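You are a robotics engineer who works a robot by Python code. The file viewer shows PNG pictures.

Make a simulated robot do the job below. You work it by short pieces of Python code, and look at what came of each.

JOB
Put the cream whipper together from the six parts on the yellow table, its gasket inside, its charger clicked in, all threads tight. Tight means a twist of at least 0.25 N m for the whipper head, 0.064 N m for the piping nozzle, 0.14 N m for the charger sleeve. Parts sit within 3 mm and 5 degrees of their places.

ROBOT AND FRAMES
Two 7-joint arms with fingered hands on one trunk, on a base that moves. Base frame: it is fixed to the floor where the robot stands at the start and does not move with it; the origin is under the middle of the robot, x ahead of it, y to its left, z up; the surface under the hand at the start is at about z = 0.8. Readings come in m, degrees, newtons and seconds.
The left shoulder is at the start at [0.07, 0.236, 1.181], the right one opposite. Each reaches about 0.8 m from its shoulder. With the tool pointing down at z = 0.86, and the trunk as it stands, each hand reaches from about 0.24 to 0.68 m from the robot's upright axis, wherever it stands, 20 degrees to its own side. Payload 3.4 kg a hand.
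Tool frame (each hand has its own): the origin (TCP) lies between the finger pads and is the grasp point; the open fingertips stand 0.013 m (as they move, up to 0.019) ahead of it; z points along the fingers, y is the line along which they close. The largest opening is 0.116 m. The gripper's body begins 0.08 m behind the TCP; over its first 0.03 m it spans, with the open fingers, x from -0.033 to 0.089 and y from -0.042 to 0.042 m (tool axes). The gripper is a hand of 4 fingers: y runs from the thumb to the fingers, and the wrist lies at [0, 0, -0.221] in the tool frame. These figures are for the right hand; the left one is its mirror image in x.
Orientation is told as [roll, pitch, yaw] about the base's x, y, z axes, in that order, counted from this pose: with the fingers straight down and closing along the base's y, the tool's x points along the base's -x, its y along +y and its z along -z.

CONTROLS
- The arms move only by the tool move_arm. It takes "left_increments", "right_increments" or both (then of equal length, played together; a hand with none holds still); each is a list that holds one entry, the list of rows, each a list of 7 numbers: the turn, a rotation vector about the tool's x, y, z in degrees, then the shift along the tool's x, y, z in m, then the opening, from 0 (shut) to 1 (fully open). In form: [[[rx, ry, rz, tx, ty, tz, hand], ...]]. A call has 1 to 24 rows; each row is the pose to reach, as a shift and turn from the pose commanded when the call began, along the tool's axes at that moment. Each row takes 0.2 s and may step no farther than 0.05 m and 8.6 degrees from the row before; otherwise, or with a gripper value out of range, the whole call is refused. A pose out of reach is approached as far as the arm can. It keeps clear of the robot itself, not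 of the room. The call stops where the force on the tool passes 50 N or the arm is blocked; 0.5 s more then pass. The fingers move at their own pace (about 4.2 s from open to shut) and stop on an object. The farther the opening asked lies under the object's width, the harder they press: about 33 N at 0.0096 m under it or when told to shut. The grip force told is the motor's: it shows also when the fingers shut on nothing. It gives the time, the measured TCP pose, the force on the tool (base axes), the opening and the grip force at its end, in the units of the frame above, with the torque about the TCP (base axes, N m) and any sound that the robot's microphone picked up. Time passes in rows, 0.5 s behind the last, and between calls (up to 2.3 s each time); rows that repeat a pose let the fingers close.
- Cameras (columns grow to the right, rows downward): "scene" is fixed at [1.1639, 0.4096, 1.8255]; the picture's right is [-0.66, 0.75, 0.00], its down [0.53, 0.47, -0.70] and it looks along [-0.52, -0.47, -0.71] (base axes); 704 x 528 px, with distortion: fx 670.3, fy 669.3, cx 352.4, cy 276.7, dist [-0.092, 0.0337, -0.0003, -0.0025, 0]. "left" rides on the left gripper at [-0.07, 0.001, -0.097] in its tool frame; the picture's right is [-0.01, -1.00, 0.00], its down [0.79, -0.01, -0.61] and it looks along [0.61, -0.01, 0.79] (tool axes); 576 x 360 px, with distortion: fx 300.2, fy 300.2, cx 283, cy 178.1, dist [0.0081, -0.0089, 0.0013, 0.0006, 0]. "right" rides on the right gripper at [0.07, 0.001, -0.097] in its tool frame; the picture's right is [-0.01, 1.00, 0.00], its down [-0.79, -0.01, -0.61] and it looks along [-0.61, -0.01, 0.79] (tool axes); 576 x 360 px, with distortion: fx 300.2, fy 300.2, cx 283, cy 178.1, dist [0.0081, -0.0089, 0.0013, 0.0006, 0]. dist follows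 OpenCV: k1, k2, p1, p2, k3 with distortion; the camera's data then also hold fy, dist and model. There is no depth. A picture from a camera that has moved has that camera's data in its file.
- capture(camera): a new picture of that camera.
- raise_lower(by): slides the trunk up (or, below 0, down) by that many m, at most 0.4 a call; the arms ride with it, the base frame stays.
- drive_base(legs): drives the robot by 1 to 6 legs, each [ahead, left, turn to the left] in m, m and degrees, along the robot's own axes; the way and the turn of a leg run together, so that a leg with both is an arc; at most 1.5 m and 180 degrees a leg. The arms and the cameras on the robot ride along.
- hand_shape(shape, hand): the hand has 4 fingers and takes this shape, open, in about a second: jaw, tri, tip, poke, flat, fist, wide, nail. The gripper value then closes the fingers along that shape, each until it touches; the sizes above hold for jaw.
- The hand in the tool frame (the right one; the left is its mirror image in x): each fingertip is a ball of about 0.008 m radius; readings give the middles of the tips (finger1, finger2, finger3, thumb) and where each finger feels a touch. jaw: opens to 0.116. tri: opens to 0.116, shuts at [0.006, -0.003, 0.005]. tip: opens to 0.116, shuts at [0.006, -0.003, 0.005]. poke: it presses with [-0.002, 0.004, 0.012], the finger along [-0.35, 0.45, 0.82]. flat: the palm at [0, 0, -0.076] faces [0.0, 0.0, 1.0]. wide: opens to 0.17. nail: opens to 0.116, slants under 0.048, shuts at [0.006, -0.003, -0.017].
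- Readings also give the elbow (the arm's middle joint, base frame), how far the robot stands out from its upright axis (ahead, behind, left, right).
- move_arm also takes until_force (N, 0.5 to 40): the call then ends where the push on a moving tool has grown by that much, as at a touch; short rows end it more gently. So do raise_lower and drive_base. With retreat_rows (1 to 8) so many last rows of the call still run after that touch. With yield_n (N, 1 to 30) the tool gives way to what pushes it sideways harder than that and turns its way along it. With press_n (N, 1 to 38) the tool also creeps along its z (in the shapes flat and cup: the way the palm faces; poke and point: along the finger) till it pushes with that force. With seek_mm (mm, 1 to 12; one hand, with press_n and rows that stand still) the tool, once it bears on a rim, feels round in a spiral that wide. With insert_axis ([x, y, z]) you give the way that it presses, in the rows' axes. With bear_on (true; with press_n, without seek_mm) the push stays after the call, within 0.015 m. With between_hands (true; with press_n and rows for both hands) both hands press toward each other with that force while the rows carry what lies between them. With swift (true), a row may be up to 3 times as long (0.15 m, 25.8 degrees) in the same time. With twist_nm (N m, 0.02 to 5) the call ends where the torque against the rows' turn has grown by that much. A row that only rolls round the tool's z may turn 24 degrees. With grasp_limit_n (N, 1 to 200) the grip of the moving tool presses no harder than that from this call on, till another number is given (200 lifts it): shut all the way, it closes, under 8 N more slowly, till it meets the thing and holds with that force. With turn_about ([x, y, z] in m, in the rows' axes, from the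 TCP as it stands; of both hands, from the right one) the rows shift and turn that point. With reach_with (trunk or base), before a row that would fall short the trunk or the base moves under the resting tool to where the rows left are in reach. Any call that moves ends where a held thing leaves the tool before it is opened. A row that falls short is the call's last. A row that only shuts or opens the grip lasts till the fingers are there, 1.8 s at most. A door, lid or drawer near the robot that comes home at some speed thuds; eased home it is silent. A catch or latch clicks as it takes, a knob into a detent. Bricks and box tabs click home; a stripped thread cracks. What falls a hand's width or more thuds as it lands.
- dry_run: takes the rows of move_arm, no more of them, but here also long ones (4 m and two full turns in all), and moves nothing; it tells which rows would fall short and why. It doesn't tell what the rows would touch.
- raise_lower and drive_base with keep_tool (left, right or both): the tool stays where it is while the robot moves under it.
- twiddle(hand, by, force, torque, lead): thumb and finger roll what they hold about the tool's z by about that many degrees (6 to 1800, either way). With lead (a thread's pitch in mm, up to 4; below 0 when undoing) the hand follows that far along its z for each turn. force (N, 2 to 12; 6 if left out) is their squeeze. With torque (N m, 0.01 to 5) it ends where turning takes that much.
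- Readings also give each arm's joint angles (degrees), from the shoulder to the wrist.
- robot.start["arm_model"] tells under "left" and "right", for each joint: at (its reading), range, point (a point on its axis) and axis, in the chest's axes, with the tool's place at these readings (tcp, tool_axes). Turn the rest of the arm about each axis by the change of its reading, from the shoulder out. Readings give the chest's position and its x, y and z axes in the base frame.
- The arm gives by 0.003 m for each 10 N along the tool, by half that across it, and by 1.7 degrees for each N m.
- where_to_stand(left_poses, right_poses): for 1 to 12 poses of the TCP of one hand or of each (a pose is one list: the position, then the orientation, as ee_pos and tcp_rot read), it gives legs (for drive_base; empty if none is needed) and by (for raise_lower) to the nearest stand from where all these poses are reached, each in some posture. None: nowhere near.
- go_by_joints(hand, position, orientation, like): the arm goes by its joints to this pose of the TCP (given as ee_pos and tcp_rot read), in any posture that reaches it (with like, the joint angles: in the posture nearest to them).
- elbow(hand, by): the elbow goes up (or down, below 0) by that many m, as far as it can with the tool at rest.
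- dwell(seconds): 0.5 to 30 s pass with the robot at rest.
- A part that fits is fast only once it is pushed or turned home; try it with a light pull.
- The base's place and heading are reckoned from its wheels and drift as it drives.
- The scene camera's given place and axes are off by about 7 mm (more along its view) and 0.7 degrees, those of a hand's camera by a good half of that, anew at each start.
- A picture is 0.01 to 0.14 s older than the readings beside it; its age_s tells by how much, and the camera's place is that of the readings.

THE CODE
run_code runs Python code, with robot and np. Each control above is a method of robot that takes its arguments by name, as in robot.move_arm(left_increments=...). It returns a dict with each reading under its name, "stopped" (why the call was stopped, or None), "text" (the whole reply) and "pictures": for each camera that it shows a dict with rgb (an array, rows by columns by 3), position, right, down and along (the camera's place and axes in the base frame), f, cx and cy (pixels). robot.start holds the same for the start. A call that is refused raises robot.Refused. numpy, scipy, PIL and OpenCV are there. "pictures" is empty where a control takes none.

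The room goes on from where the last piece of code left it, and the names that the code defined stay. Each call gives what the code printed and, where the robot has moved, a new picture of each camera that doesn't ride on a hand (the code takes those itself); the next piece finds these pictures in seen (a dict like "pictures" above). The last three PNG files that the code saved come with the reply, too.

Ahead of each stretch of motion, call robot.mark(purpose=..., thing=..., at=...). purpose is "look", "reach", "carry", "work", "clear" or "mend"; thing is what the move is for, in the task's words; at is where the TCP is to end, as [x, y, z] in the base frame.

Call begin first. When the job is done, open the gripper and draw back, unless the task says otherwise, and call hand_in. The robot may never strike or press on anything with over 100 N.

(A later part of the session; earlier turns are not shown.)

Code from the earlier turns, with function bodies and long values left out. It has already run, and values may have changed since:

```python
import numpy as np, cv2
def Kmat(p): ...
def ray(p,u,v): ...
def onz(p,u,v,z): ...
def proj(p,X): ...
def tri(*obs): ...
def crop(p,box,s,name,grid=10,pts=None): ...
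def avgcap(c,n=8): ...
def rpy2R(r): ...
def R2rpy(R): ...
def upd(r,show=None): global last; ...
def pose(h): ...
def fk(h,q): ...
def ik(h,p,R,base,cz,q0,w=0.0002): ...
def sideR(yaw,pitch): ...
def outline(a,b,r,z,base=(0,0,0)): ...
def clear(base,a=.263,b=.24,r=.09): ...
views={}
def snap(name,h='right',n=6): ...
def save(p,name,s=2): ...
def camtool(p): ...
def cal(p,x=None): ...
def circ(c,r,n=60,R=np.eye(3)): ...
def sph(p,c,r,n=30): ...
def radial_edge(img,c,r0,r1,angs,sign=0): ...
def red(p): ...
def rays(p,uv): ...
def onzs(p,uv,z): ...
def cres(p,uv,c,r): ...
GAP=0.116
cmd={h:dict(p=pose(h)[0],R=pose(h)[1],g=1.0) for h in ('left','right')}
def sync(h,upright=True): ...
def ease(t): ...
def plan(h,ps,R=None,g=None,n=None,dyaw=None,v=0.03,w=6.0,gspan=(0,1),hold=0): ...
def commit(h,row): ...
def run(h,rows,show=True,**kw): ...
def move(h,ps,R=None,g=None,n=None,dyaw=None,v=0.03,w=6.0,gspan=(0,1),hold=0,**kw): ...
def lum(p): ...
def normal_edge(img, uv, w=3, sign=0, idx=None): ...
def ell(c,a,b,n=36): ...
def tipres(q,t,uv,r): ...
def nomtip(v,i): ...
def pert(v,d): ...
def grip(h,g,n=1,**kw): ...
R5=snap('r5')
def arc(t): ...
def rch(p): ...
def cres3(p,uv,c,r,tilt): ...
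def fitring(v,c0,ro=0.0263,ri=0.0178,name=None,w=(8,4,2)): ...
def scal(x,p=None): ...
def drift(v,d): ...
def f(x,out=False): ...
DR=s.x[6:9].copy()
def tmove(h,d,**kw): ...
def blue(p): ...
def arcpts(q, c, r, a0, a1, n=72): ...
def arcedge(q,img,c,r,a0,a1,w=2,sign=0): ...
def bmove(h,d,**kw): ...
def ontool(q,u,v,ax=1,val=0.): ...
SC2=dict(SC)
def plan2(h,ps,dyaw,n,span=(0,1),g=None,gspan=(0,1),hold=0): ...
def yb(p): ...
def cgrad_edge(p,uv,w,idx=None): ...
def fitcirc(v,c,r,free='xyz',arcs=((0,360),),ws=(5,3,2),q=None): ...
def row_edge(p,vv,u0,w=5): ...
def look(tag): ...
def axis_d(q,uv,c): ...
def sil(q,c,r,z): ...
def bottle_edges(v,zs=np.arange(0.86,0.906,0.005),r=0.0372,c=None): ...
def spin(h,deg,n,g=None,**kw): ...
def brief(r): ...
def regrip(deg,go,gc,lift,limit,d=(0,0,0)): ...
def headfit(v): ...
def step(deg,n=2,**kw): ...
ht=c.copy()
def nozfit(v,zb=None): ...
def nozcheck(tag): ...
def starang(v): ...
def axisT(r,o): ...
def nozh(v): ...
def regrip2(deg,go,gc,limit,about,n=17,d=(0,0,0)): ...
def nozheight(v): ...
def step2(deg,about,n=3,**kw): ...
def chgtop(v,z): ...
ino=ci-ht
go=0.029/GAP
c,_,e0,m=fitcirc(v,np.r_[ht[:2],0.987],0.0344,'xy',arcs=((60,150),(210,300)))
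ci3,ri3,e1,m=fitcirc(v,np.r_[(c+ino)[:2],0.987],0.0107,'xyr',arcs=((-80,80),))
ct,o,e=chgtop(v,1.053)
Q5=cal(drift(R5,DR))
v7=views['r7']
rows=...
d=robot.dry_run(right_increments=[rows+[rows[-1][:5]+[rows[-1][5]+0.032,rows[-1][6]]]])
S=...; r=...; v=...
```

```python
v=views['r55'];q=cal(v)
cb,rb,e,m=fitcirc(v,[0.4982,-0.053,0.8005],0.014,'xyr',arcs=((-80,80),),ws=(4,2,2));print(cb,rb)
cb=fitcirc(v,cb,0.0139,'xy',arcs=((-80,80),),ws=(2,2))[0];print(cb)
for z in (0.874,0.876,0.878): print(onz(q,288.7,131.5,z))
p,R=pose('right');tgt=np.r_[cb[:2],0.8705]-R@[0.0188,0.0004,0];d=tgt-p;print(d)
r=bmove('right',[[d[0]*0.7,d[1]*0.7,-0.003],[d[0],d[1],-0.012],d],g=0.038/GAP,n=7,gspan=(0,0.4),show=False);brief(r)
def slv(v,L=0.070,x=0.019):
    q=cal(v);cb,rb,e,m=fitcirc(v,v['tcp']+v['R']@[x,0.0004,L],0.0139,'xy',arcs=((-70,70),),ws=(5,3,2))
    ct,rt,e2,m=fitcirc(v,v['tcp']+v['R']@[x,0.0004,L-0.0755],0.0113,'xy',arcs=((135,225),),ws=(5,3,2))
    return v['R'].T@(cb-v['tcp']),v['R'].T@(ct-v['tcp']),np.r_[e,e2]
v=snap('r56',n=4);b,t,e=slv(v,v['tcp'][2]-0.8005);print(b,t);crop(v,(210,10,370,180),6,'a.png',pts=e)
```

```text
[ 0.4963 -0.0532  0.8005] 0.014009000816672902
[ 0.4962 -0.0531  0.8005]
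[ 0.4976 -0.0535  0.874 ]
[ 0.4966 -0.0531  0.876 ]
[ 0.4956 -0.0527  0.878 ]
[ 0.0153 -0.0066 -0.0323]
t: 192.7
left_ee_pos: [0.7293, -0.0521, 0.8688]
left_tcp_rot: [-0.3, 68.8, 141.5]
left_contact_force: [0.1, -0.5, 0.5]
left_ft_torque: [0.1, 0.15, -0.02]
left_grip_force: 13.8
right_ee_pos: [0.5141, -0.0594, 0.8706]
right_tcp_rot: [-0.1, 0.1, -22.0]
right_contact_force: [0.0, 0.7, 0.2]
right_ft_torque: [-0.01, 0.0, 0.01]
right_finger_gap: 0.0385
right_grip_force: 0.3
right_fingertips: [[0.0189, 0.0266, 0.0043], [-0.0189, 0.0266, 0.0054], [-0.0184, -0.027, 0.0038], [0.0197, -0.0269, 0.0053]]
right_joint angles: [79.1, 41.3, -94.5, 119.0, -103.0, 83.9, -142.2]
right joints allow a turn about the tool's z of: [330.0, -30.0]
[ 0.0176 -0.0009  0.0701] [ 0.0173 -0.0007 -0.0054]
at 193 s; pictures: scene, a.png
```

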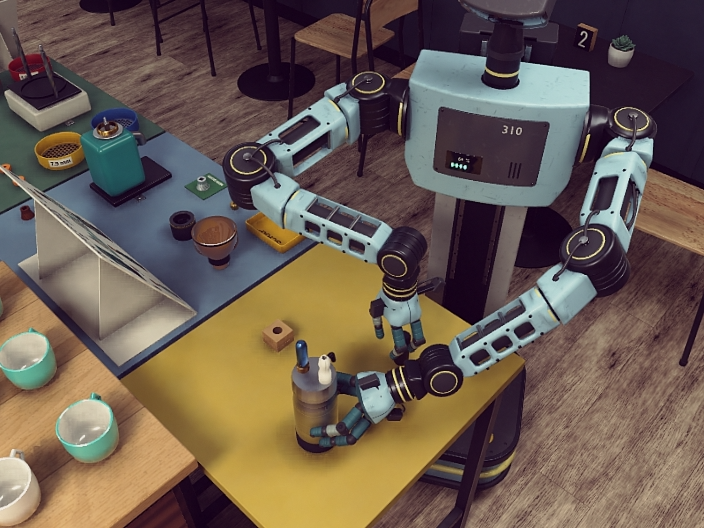

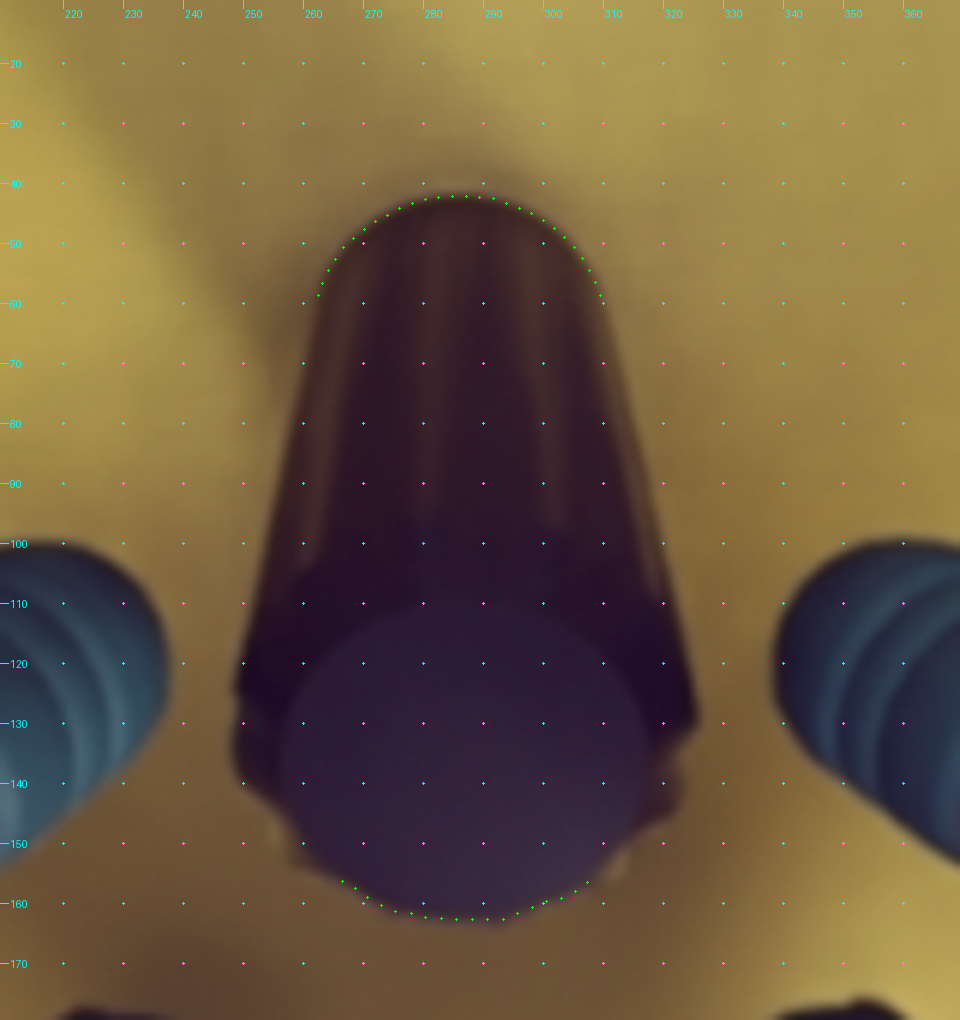

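```python
rows=[[0,0,0,-0.0007,-0.0004,0,0.036/GAP],[0,0,0,-0.0013,-0.0007,0,0.034/GAP],[0,0,0,-0.0013,-0.0007,0,0.019/GAP]]
r=run('right',rows,grasp_limit_n=4.5,show=False);brief(r)
v=snap('r57',n=3);b,t,e=slv(v);print(b,t)
if abs(t[0]-0.0187)<0.002:
    robot.mark(purpose='carry',thing='charger sleeve',at=[0.747,-0.089,1.062])
    r=tmove('right',[0,0,-0.012],n=3,show=False);brief(r)
    v=snap('r58',n=4);b,t,e=slv(v);print(b,t)
crop(v,(210,10,370,180),6,'a.png',pts=e)
```

```text
t: 194.2
left_ee_pos: [0.7293, -0.0521, 0.8688]
left_tcp_rot: [-0.3, 68.8, 141.5]
left_contact_force: [0.6, 0.7, 0.4]
left_ft_torque: [0.14, 0.12, 0.01]
left_grip_force: 14.1
right_ee_pos: [0.5133, -0.0602, 0.8717]
right_tcp_rot: [-0.1, 0.1, -22.0]
right_contact_force: [-1.1, -0.6, -0.6]
right_ft_torque: [0.02, -0.01, 0.02]
right_finger_gap: 0.0237
right_grip_force: 4.0
right_fingertips: [[0.0189, 0.0202, 0.0044], [-0.0193, 0.0132, 0.0028], [-0.0194, -0.013, 0.0028], [0.0191, -0.0211, 0.0039]]
right_touch: [[0.0176, 0.0146, 0.0041], -, -, [0.0165, -0.0145, 0.0035]]
right_joint angles: [79.0, 41.6, -94.6, 119.2, -103.1, 83.8, -142.2]
right joints allow a turn about the tool's z of: [330.0, -30.0]
[0.0175 0.0007 0.07  ] [ 0.0163 -0.0001 -0.0055]
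at 194 s; pictures: scene, a.png
```

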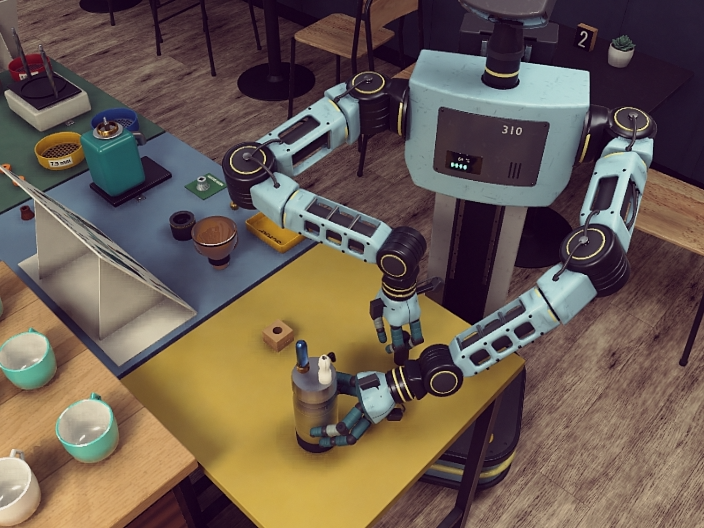

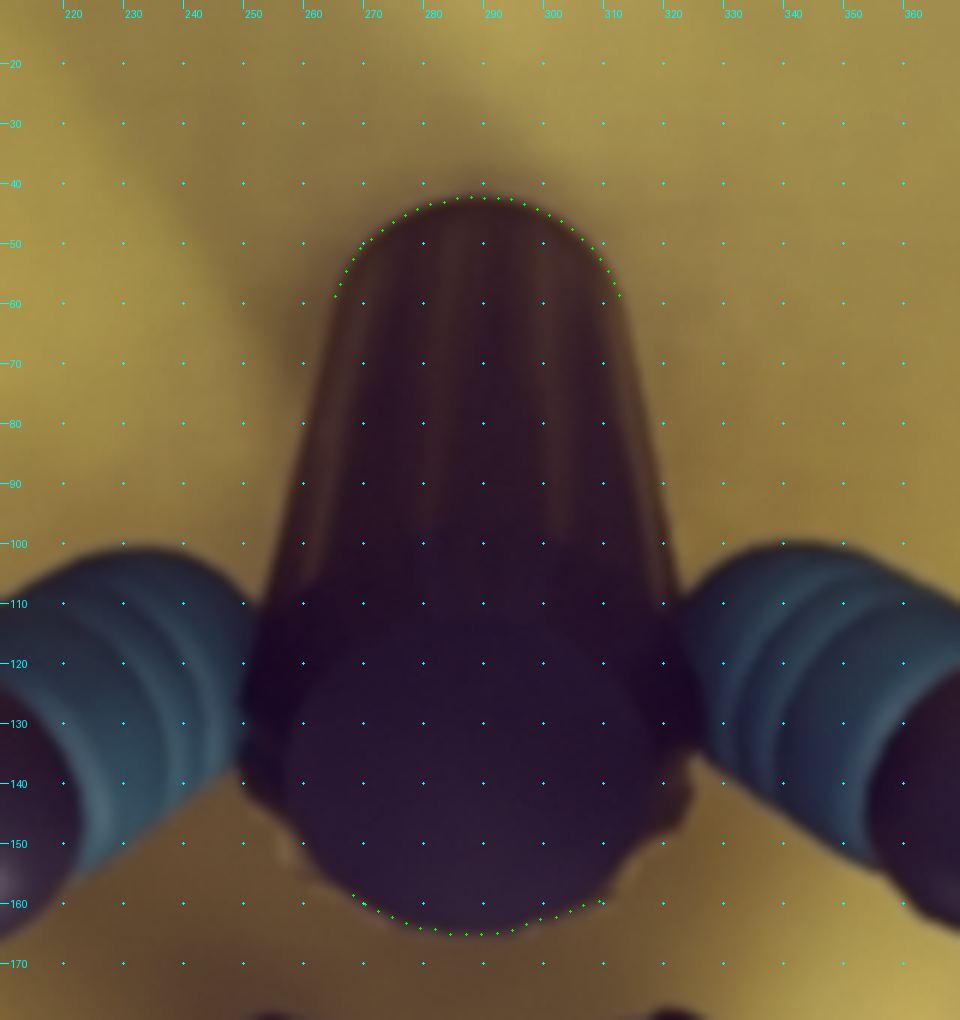

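```python
robot.mark(purpose='mend',thing='charger sleeve',at=[0.514,-0.064,0.871])
go=0.035/GAP
rows=[[0,0,0,0,0,0,go]]+[[0,0,16*f_,-0.0014*f_,0.0004*f_,0.001*f_,go] for f_ in (0.3,0.75,1.0)]
rows.append(rows[-1][:6]+[0.019/GAP])
r=upd(robot.move_arm(right_increments=[rows],turn_about=[0.019,0,0],grasp_limit_n=4.5));sync('right');brief(r)
v=snap('r58',n=4);b,t,e=slv(v);print(b,t);crop(v,(210,10,370,180),6,'a.png',pts=e)
```

```text
t: 197.2
left_ee_pos: [0.7293, -0.0521, 0.8688]
left_tcp_rot: [-0.3, 68.8, 141.5]
left_contact_force: [0.4, 0.7, 0.3]
left_ft_torque: [0.15, 0.16, 0.02]
left_grip_force: 13.7
right_ee_pos: [0.5136, -0.0657, 0.8697]
right_tcp_rot: [0.3, 0.1, -37.8]
right_contact_force: [-0.7, 0.6, 0.1]
right_ft_torque: [0.02, -0.01, 0.0]
right_finger_gap: 0.0225
right_grip_force: 4.9
right_fingertips: [[0.0183, 0.0197, 0.0045], [-0.0185, 0.0142, 0.0029], [-0.0195, -0.0136, 0.0023], [0.0192, -0.0195, 0.0053]]
right_touch: [[0.0187, 0.0138, 0.0042], -, -, [0.0191, -0.0142, 0.0028]]
right_joint angles: [77.8, 42.9, -93.6, 120.5, -104.2, 84.1, -126.5]
right joints allow a turn about the tool's z of: [310.0, -40.0]
[0.0197 0.0006 0.07  ] [ 0.0189  0.0002 -0.0055]
at 197 s; pictures: scene, a.png
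```

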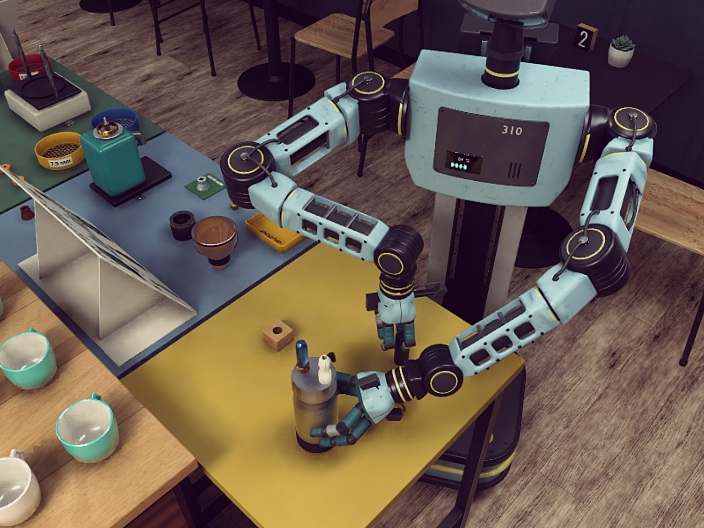

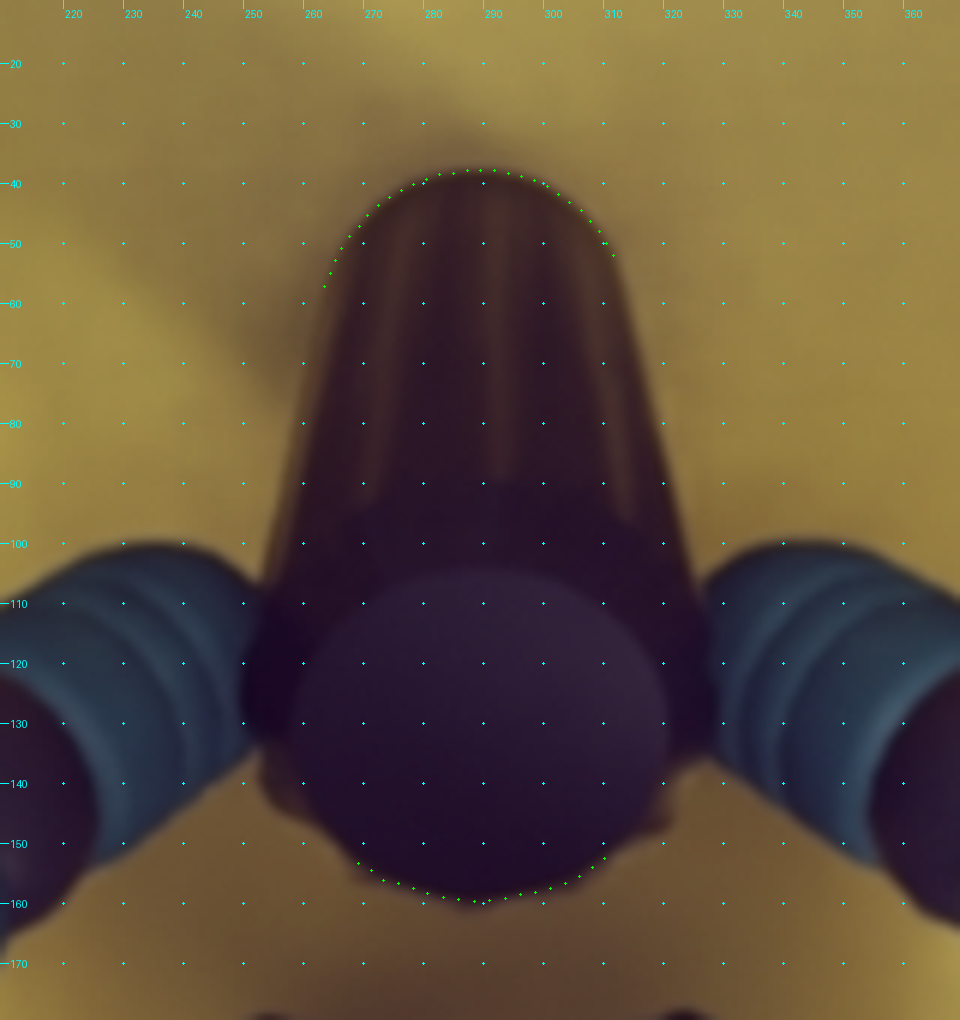

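```python
robot.mark(purpose='carry',thing='charger sleeve',at=[0.746,-0.090,1.062])
Rt=rpy2R([0,0,-52]);tg=np.r_[0.7358,-0.0743,1.137]-Rt@[0.0192,0.0002,0];p=cmd['right']['p']
rows=plan('right',[p+[0,-0.002,0.05],[0.54,-0.085,1.01],[0.61,-0.108,1.11],[0.69,-0.105,1.14],tg],R=Rt,n=21)
d=robot.dry_run(right_increments=[rows]);print(d['text'],cmd['right']['g']*GAP)
if 'fall short' not in d['text']:
    r=run('right',rows,show=False);brief(r)
    v=snap('r59',n=6);b,t,e=slv(v);print(b,t);crop(v,(210,0,370,170),6,'a.png',pts=e);S=avgcap('scene',6);views['s59']=S;crop(S,(260,285,350,390),10,'c.png')
```

```text
every row is in reach
right fingertips at the last pose, as now bent (base frame): [[0.75, -0.063, 1.133], [0.768, -0.097, 1.135], [0.747, -0.114, 1.135], [0.719, -0.087, 1.133]] 0.019
t: 201.9
left_ee_pos: [0.7295, -0.0521, 0.8687]
left_tcp_rot: [-0.3, 68.8, 141.5]
left_contact_force: [0.1, -0.2, -0.1]
left_ft_torque: [0.11, 0.13, 0.03]
left_grip_force: 13.5
right_ee_pos: [0.747, -0.09, 1.1386]
right_tcp_rot: [0.0, 0.2, -51.9]
right_contact_force: [-0.2, 0.0, 0.0]
right_ft_torque: [0.0, 0.0, 0.0]
right_finger_gap: 0.0223
right_grip_force: 4.2
right_fingertips: [[0.0183, 0.0197, 0.0045], [-0.0183, 0.0132, 0.0024], [-0.0187, -0.0132, 0.0032], [0.0192, -0.0195, 0.0053]]
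right_touch: [[0.0192, 0.0141, 0.0043], -, -, [0.0192, -0.0146, 0.0045]]
right_joint angles: [110.3, 31.3, -90.0, 58.8, -80.2, 107.7, -162.0]
right joints allow a turn about the tool's z of: [340.0, -10.0]
[0.0196 0.0007 0.07  ] [ 0.0181  0.0013 -0.0055]
at 202 s; pictures: scene, a.png, c.png
```

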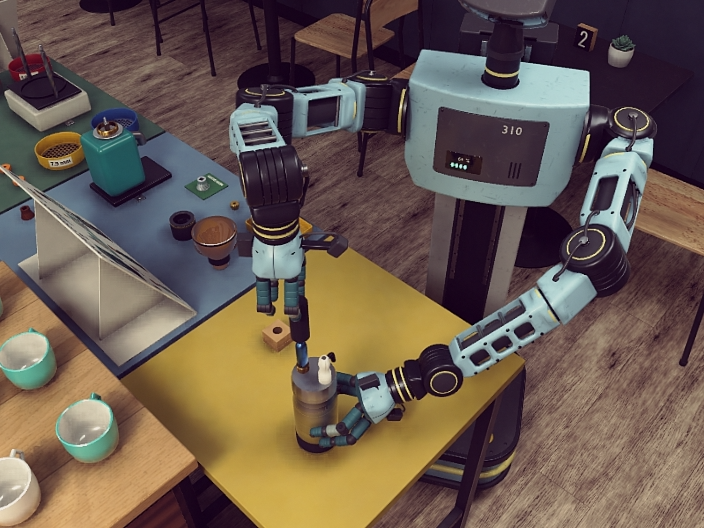

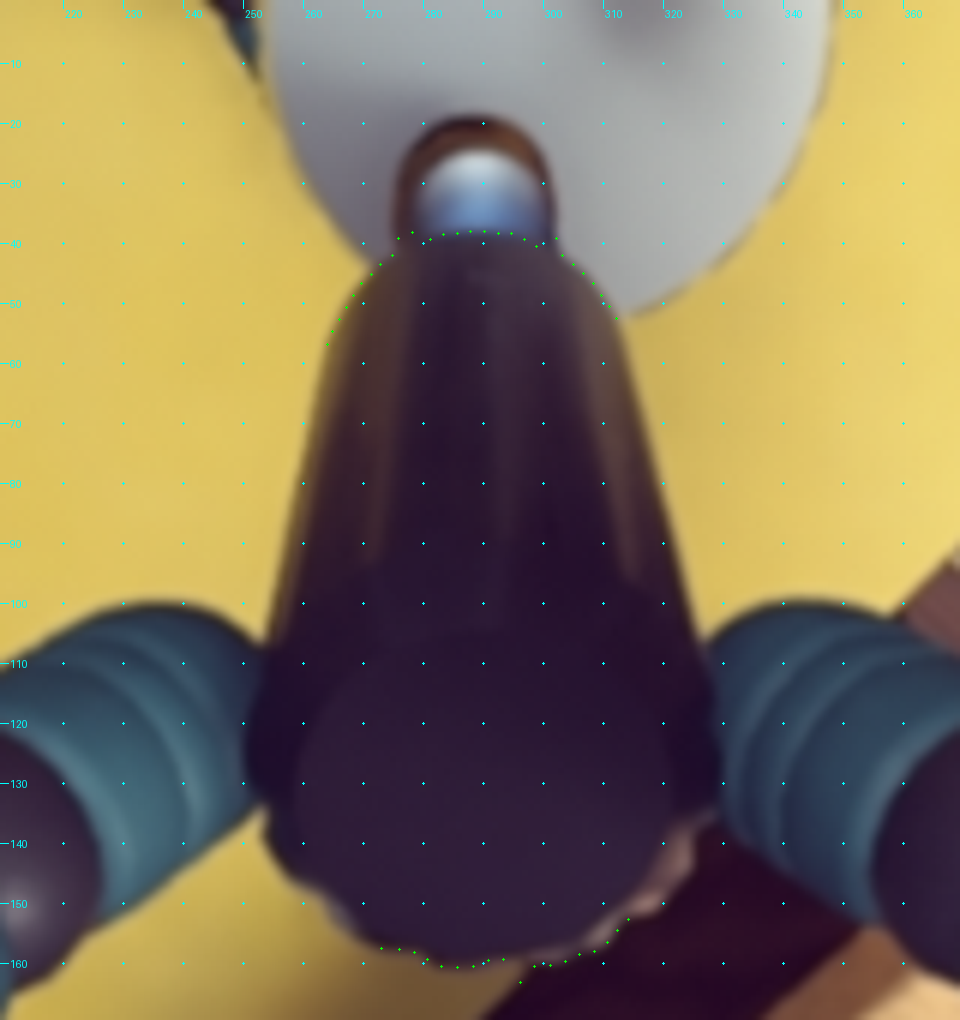

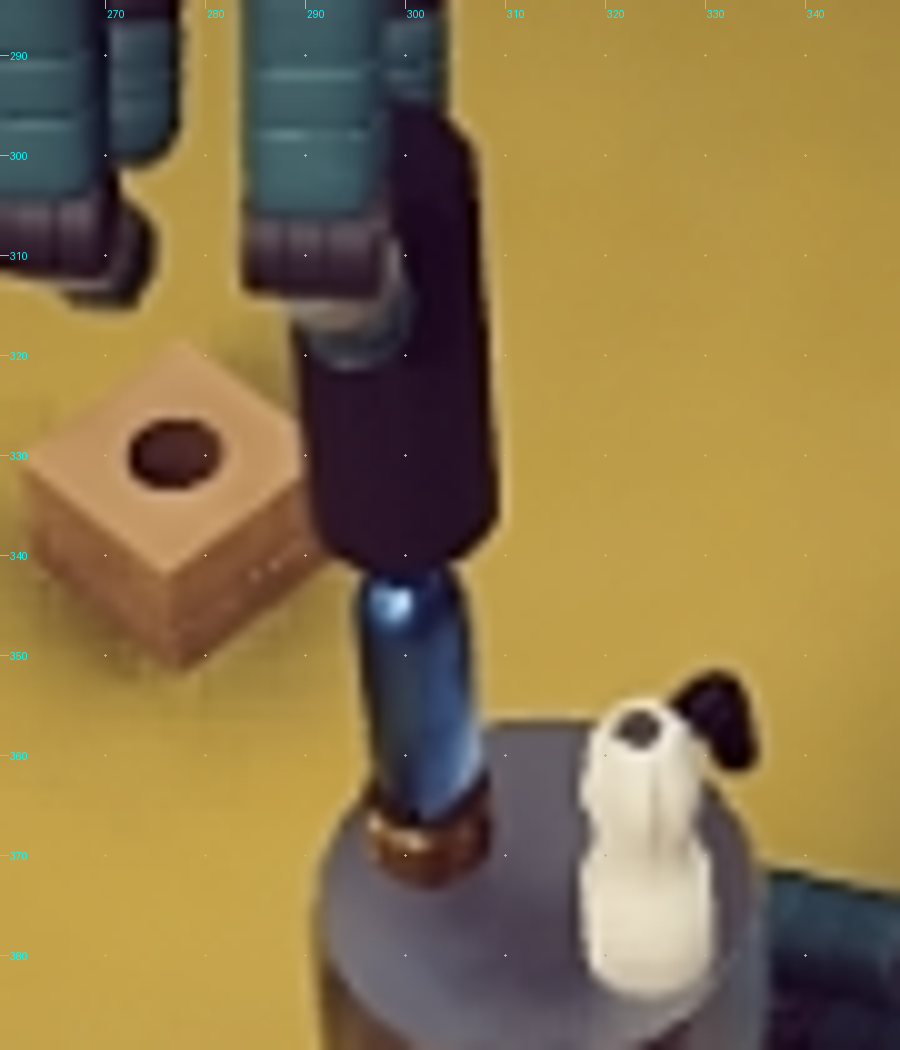

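```python
def slvcheck(v):
    b,t,e=slv(v);c,_,e1,m=fitcirc(v,[0.7357,-0.0745,0.987],0.0103,'xy',arcs=((-70,70),),ws=(4,2,2));o=v['R'].T@(c-v['tcp'])
    nd=v['R'].T@np.r_[(c-(v['tcp']+v['R']@b))[:2],0];print('sleeve',b,'inlet',o,c,round(m,2),'needed',nd);return nd,np.r_[e,e1]
nd,e=slvcheck(views['r59']);nd=np.clip(nd,-.0015,.0015);nd[0]=(nd[0]-0.0005)/2
db=cmd['right']['R']@np.r_[nd[:2],0]
r=bmove('right',[[db[0],db[1],-0.012],[db[0],db[1],-0.060]],n=13,until_force=2.0,show=False);brief(r)
v=snap('r60',n=6);nd,e=slvcheck(v);crop(v,(240,10,340,100),10,'a.png',pts=e);S=avgcap('scene',6);views['s60']=S;crop(S,(270,320,340,390),14,'c.png')
```

```text
sleeve [0.0196 0.0007 0.07  ] inlet [0.0182 0.0013 0.1517] [ 0.7364 -0.0745  0.987 ] 0.08 needed [-0.0011  0.0006 -0.    ]
t: 205.3
left_ee_pos: [0.7296, -0.0521, 0.8687]
left_tcp_rot: [-0.3, 68.8, 141.5]
left_contact_force: [-0.1, 1.3, 0.5]
left_ft_torque: [0.14, 0.14, -0.01]
left_grip_force: 13.8
right_ee_pos: [0.7476, -0.0906, 1.0787]
right_tcp_rot: [0.1, 0.2, -51.9]
right_contact_force: [-0.6, 0.0, 0.6]
right_ft_torque: [-0.04, 0.01, 0.01]
right_finger_gap: 0.0223
right_grip_force: 4.0
right_fingertips: [[0.0183, 0.0197, 0.0045], [-0.0183, 0.0132, 0.0024], [-0.0187, -0.0132, 0.0032], [0.0192, -0.0195, 0.0053]]
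right_touch: [[0.0196, 0.0139, 0.0043], -, -, [0.0194, -0.0144, 0.0033]]
right_joint angles: [104.6, 35.5, -91.0, 66.7, -82.0, 101.3, -159.1]
right joints allow a turn about the tool's z of: [330.0, -10.0]
sleeve [0.0197 0.0007 0.07  ] inlet [0.0188 0.0006 0.0918] [ 0.7364 -0.0751  0.987 ] 0.21 needed [-0.0008 -0.0001 -0.    ]
at 205 s; pictures: scene, a.png, c.png
```

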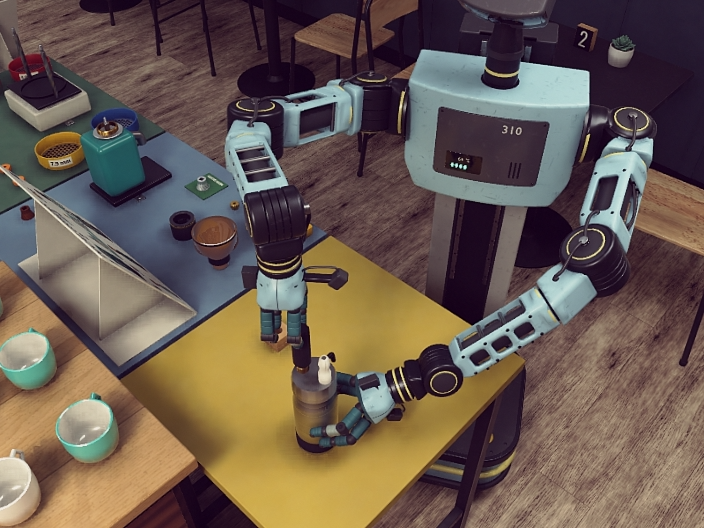

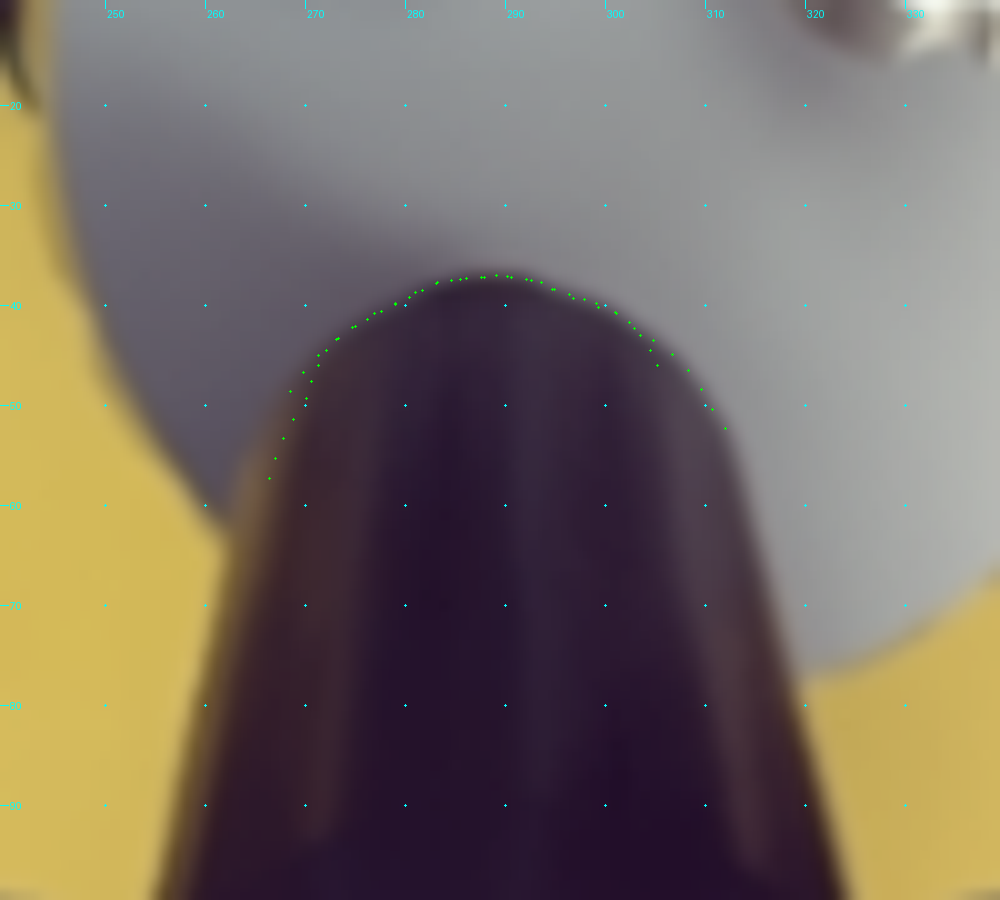

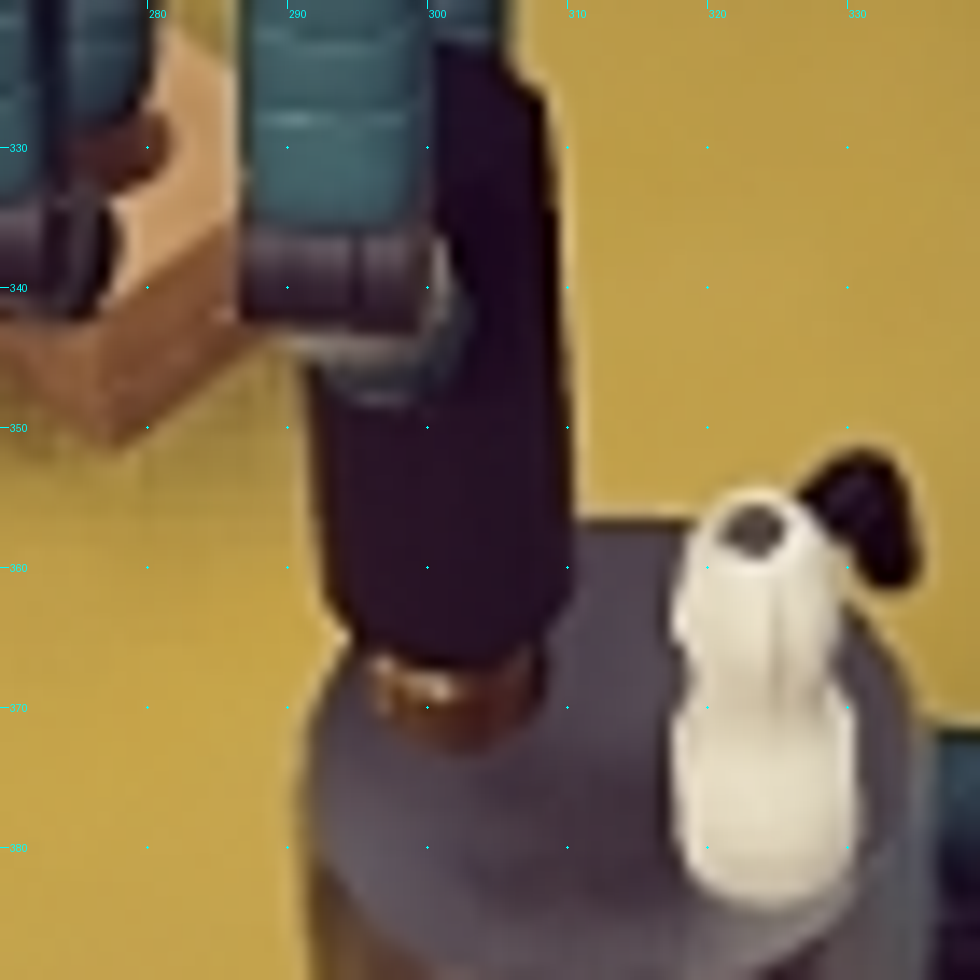

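```python
r=bmove('right',[0,0,-0.0205],n=12,until_force=2.0,show=False);brief(r)
v=snap('r61',n=4);b,t,e=slv(v);print(b,t);crop(v,(210,0,370,170),6,'a.png');S=avgcap('scene',6);views['s61']=S;crop(S,(270,320,340,390),14,'c.png')
```

```text
stopped: stopped in row 10 (right hand): the force on the tool changed by as much as was asked; the commanded pose now lies on the row's line, as far along as the tool got
t: 207.9
left_ee_pos: [0.7306, -0.0525, 0.8684]
left_tcp_rot: [-0.5, 68.3, 141.3]
left_contact_force: [1.1, -0.6, 1.5]
left_ft_torque: [0.1, 0.08, 0.0]
left_grip_force: 14.2
right_ee_pos: [0.7481, -0.0893, 1.0636]
right_tcp_rot: [0.1, 0.2, -51.9]
right_contact_force: [-0.8, 1.7, -0.5]
right_ft_torque: [-0.01, 0.03, 0.0]
right_finger_gap: 0.0219
right_grip_force: 4.5
right_fingertips: [[0.0184, 0.0208, 0.0049], [-0.0183, 0.0132, 0.0024], [-0.0187, -0.0132, 0.0032], [0.0192, -0.0195, 0.0053]]
right_touch: [[0.0189, 0.0149, 0.0032], -, -, [0.0197, -0.0133, 0.0034]]
right_joint angles: [103.1, 36.3, -91.3, 68.0, -82.6, 99.7, -158.8]
right joints allow a turn about the tool's z of: [330.0, -10.0]
stopped in row 10 (right hand): the force on the tool changed by as much as was asked; the commanded pose now lies on the row's line, as far along as the tool got
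[0.02   0.0005 0.07  ] [ 0.0186  0.0002 -0.0055]
at 208 s; pictures: scene, a.png, c.png
```

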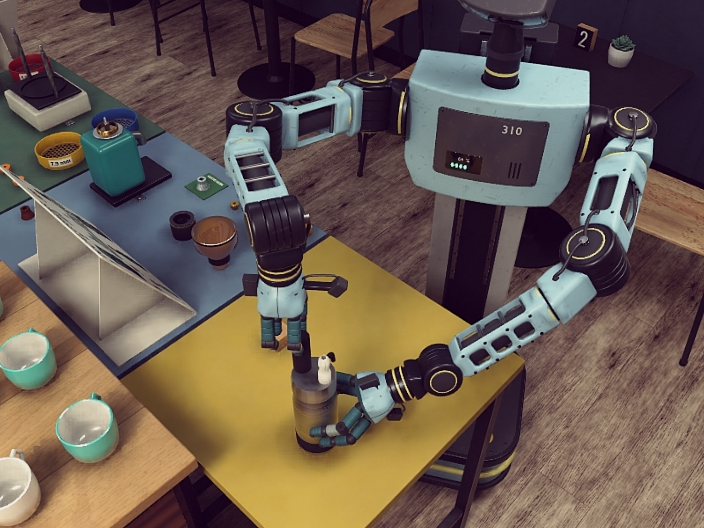

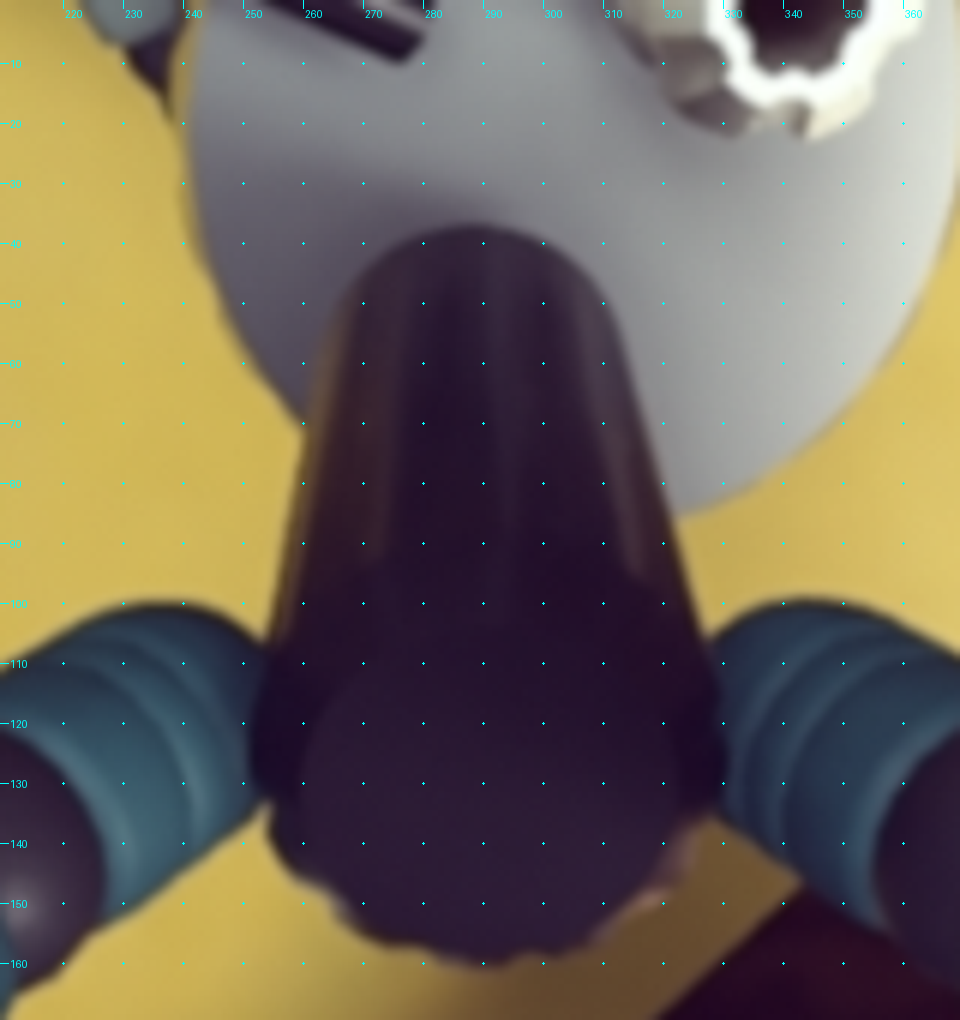

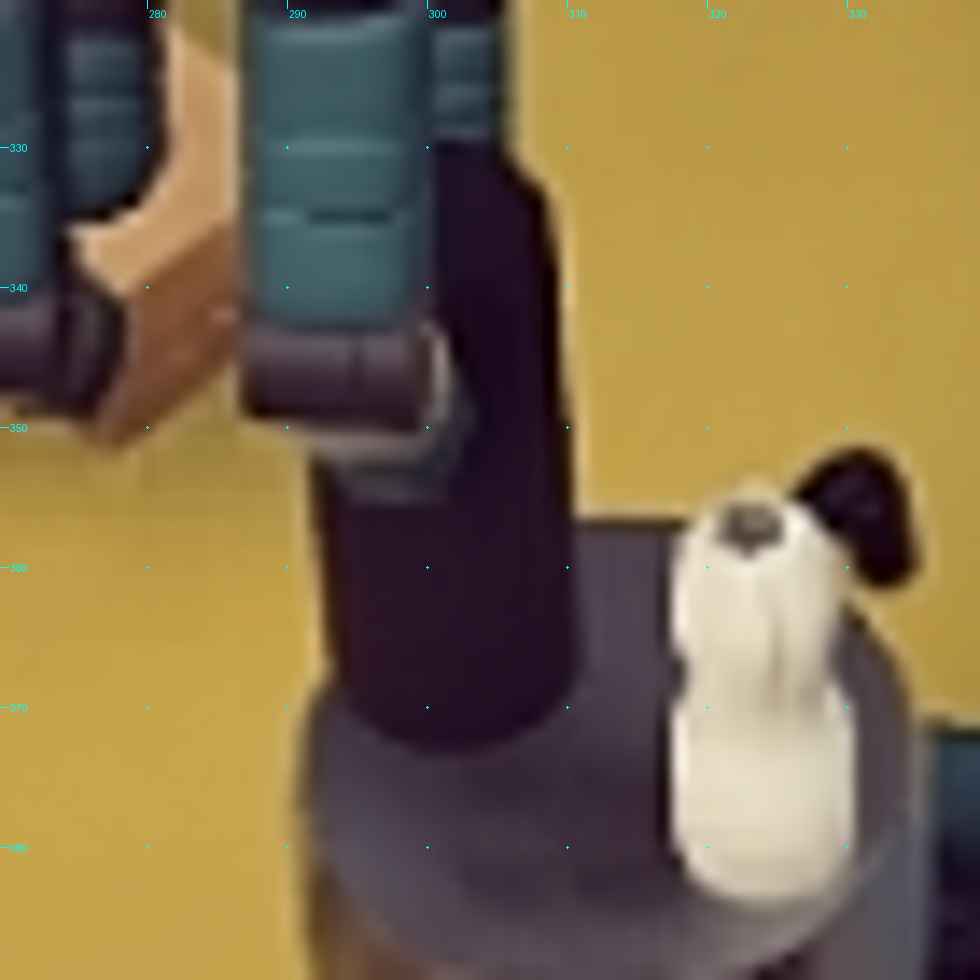

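```python
def line(r,about):
    print(r['t'],'yaw',r['right_tcp_rot'][2],'pos',r['right_ee_pos'],'axis',(np.array(r['right_ee_pos'])+rpy2R(r['right_tcp_rot'])@np.array(about))[:2],'Tax',axisT(r,about),'F',r['right_contact_force'],'grip',r['right_grip_force'],'j7',r['right_joint angles'][6],r['stopped'],[l for l in r['text'].split('\n') if l.startswith(('heard','right_touch'))])
brief0=brief
SA=[0.019,0.0002,0.0]
brief=lambda r: line(r,SA)
robot.mark(purpose='work',thing='charger sleeve',at=[0.748,-0.089,1.06])
cmd['right']['g']=0.016/GAP
r=spin('right',160,20,press_n=1.5,twist_nm=0.12,turn_about=SA,grasp_limit_n=6)
v=snap('r62',n=4);print(slv(v)[:2]);crop(v,(210,0,370,170),6,'a.png');S=avgcap('scene',6);crop(S,(270,320,340,390),14,'c.png')
```

```text
212.6 yaw 147.9 pos [0.72, -0.0651, 1.0626] axis [ 0.736  -0.0754] Tax 0.031 F [-1.5, 1.5, 1.7] grip 6.1 j7 7.5 None ['right_touch: [[0.0187, 0.0143, 0.0041], -, -, [0.0189, -0.014, 0.0039]]']
(array([0.0196, 0.    , 0.07  ]), array([ 0.0175,  0.0007, -0.0055]))
at 213 s; pictures: scene, a.png, c.png
```

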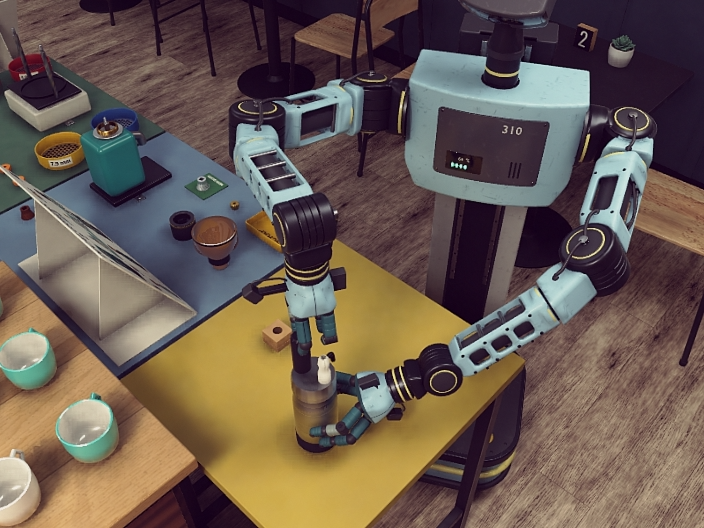

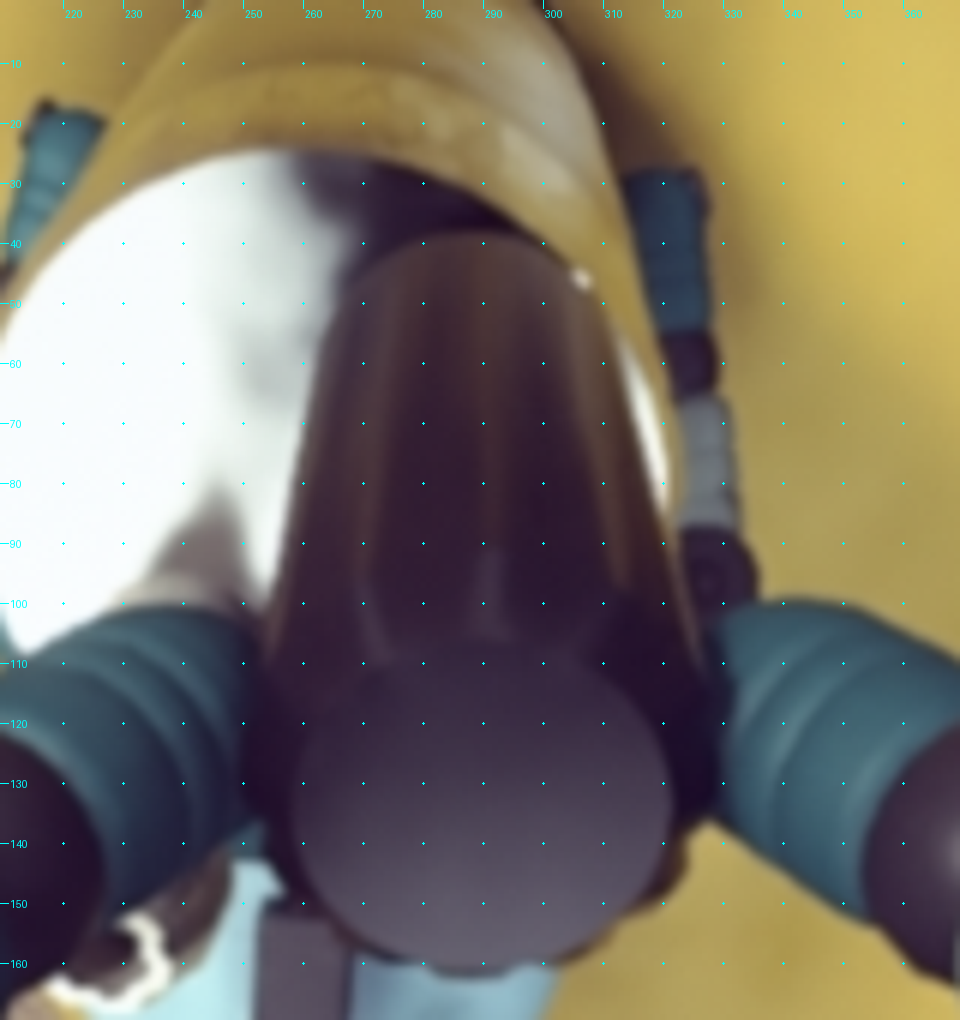

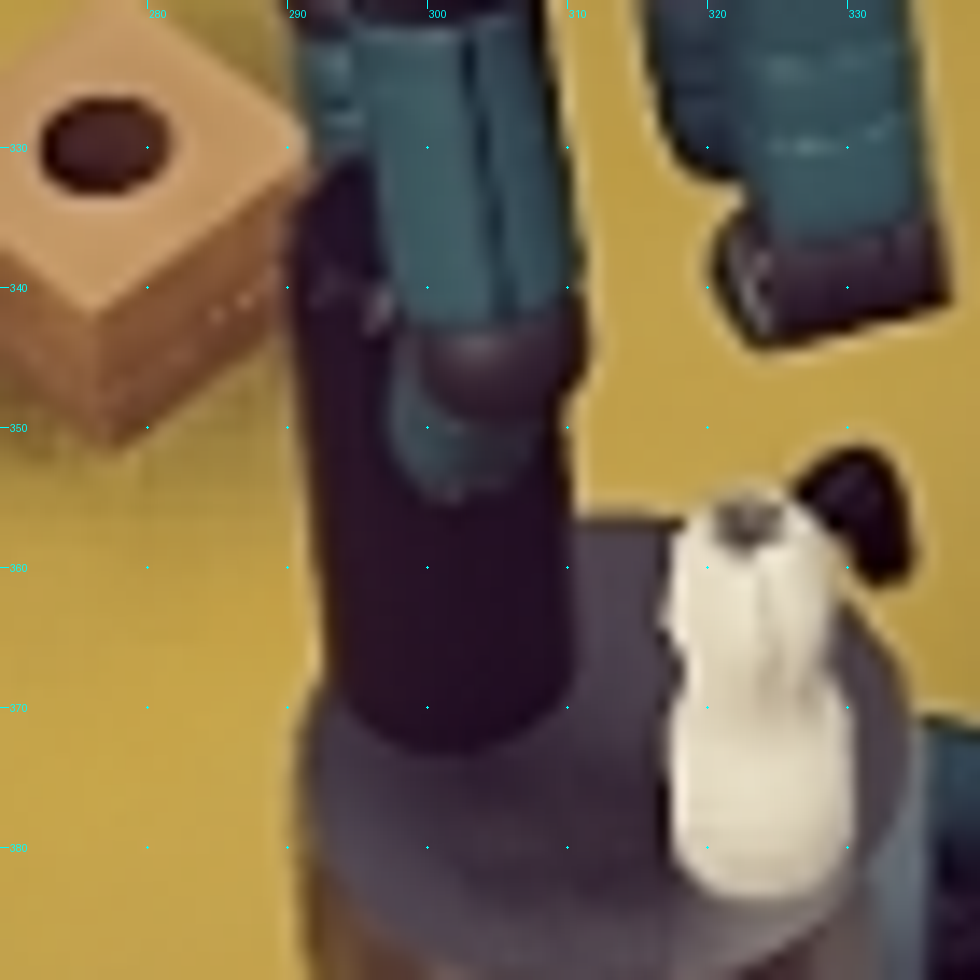

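```python
def spin2(deg,n,about,db=(0,0,0),**kw):
    g=cmd['right']['g'];d=cmd['right']['R'].T@np.array(db,float)
    rows=[[0,0,deg*(i+1)/n,*[float(x) for x in d*min(1,(i+1)/4)],g] for i in range(n)]
    r=upd(robot.move_arm(right_increments=[rows],turn_about=about,**kw));sync('right');line(r,about);return r
r=spin2(160,19,SA,db=(-0.0005,0.0006,0),press_n=1.5,twist_nm=0.12)
v=snap('r63',n=4);print(slv(v)[:2]);crop(v,(210,0,370,170),6,'a.png')
if not r['stopped']:
    r=regrip2(320,0.039/GAP,0.016/GAP,6,SA,d=(0,0,-0.0015))
    v=snap('r64',n=4);print(slv(v)[:2]);crop(v,(210,0,370,170),6,'b.png')
S=avgcap('scene',6);crop(S,(270,320,340,390),14,'c.png')
```

```text
217.0 yaw -12.0 pos [0.7543, -0.0793, 1.0609] axis [ 0.7358 -0.0752] Tax 0.044 F [-0.9, 0.4, 1.1] grip 6.0 j7 159.6 None ['right_touch: [[0.0189, 0.0157, 0.0051], -, -, [0.0189, -0.014, 0.0033]]']
(array([0.0203, 0.0006, 0.07  ]), array([ 0.0187,  0.0018, -0.0055]))
row 2 steps farther than a row can; nothing moved
222.7 yaw -52.4 pos [0.7474, -0.0903, 1.0626] axis [ 0.736  -0.0751] Tax 0.038 F [-0.6, 0.6, -0.4] grip 5.5 j7 -158.1 None ['right_touch: [[0.0179, 0.0148, 0.0056], -, -, [0.0192, -0.0133, 0.0041]]']
(array([0.0209, 0.0008, 0.07  ]), array([ 0.0204,  0.0004, -0.0055]))
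at 223 s; pictures: scene, a.png, b.png, c.png
```

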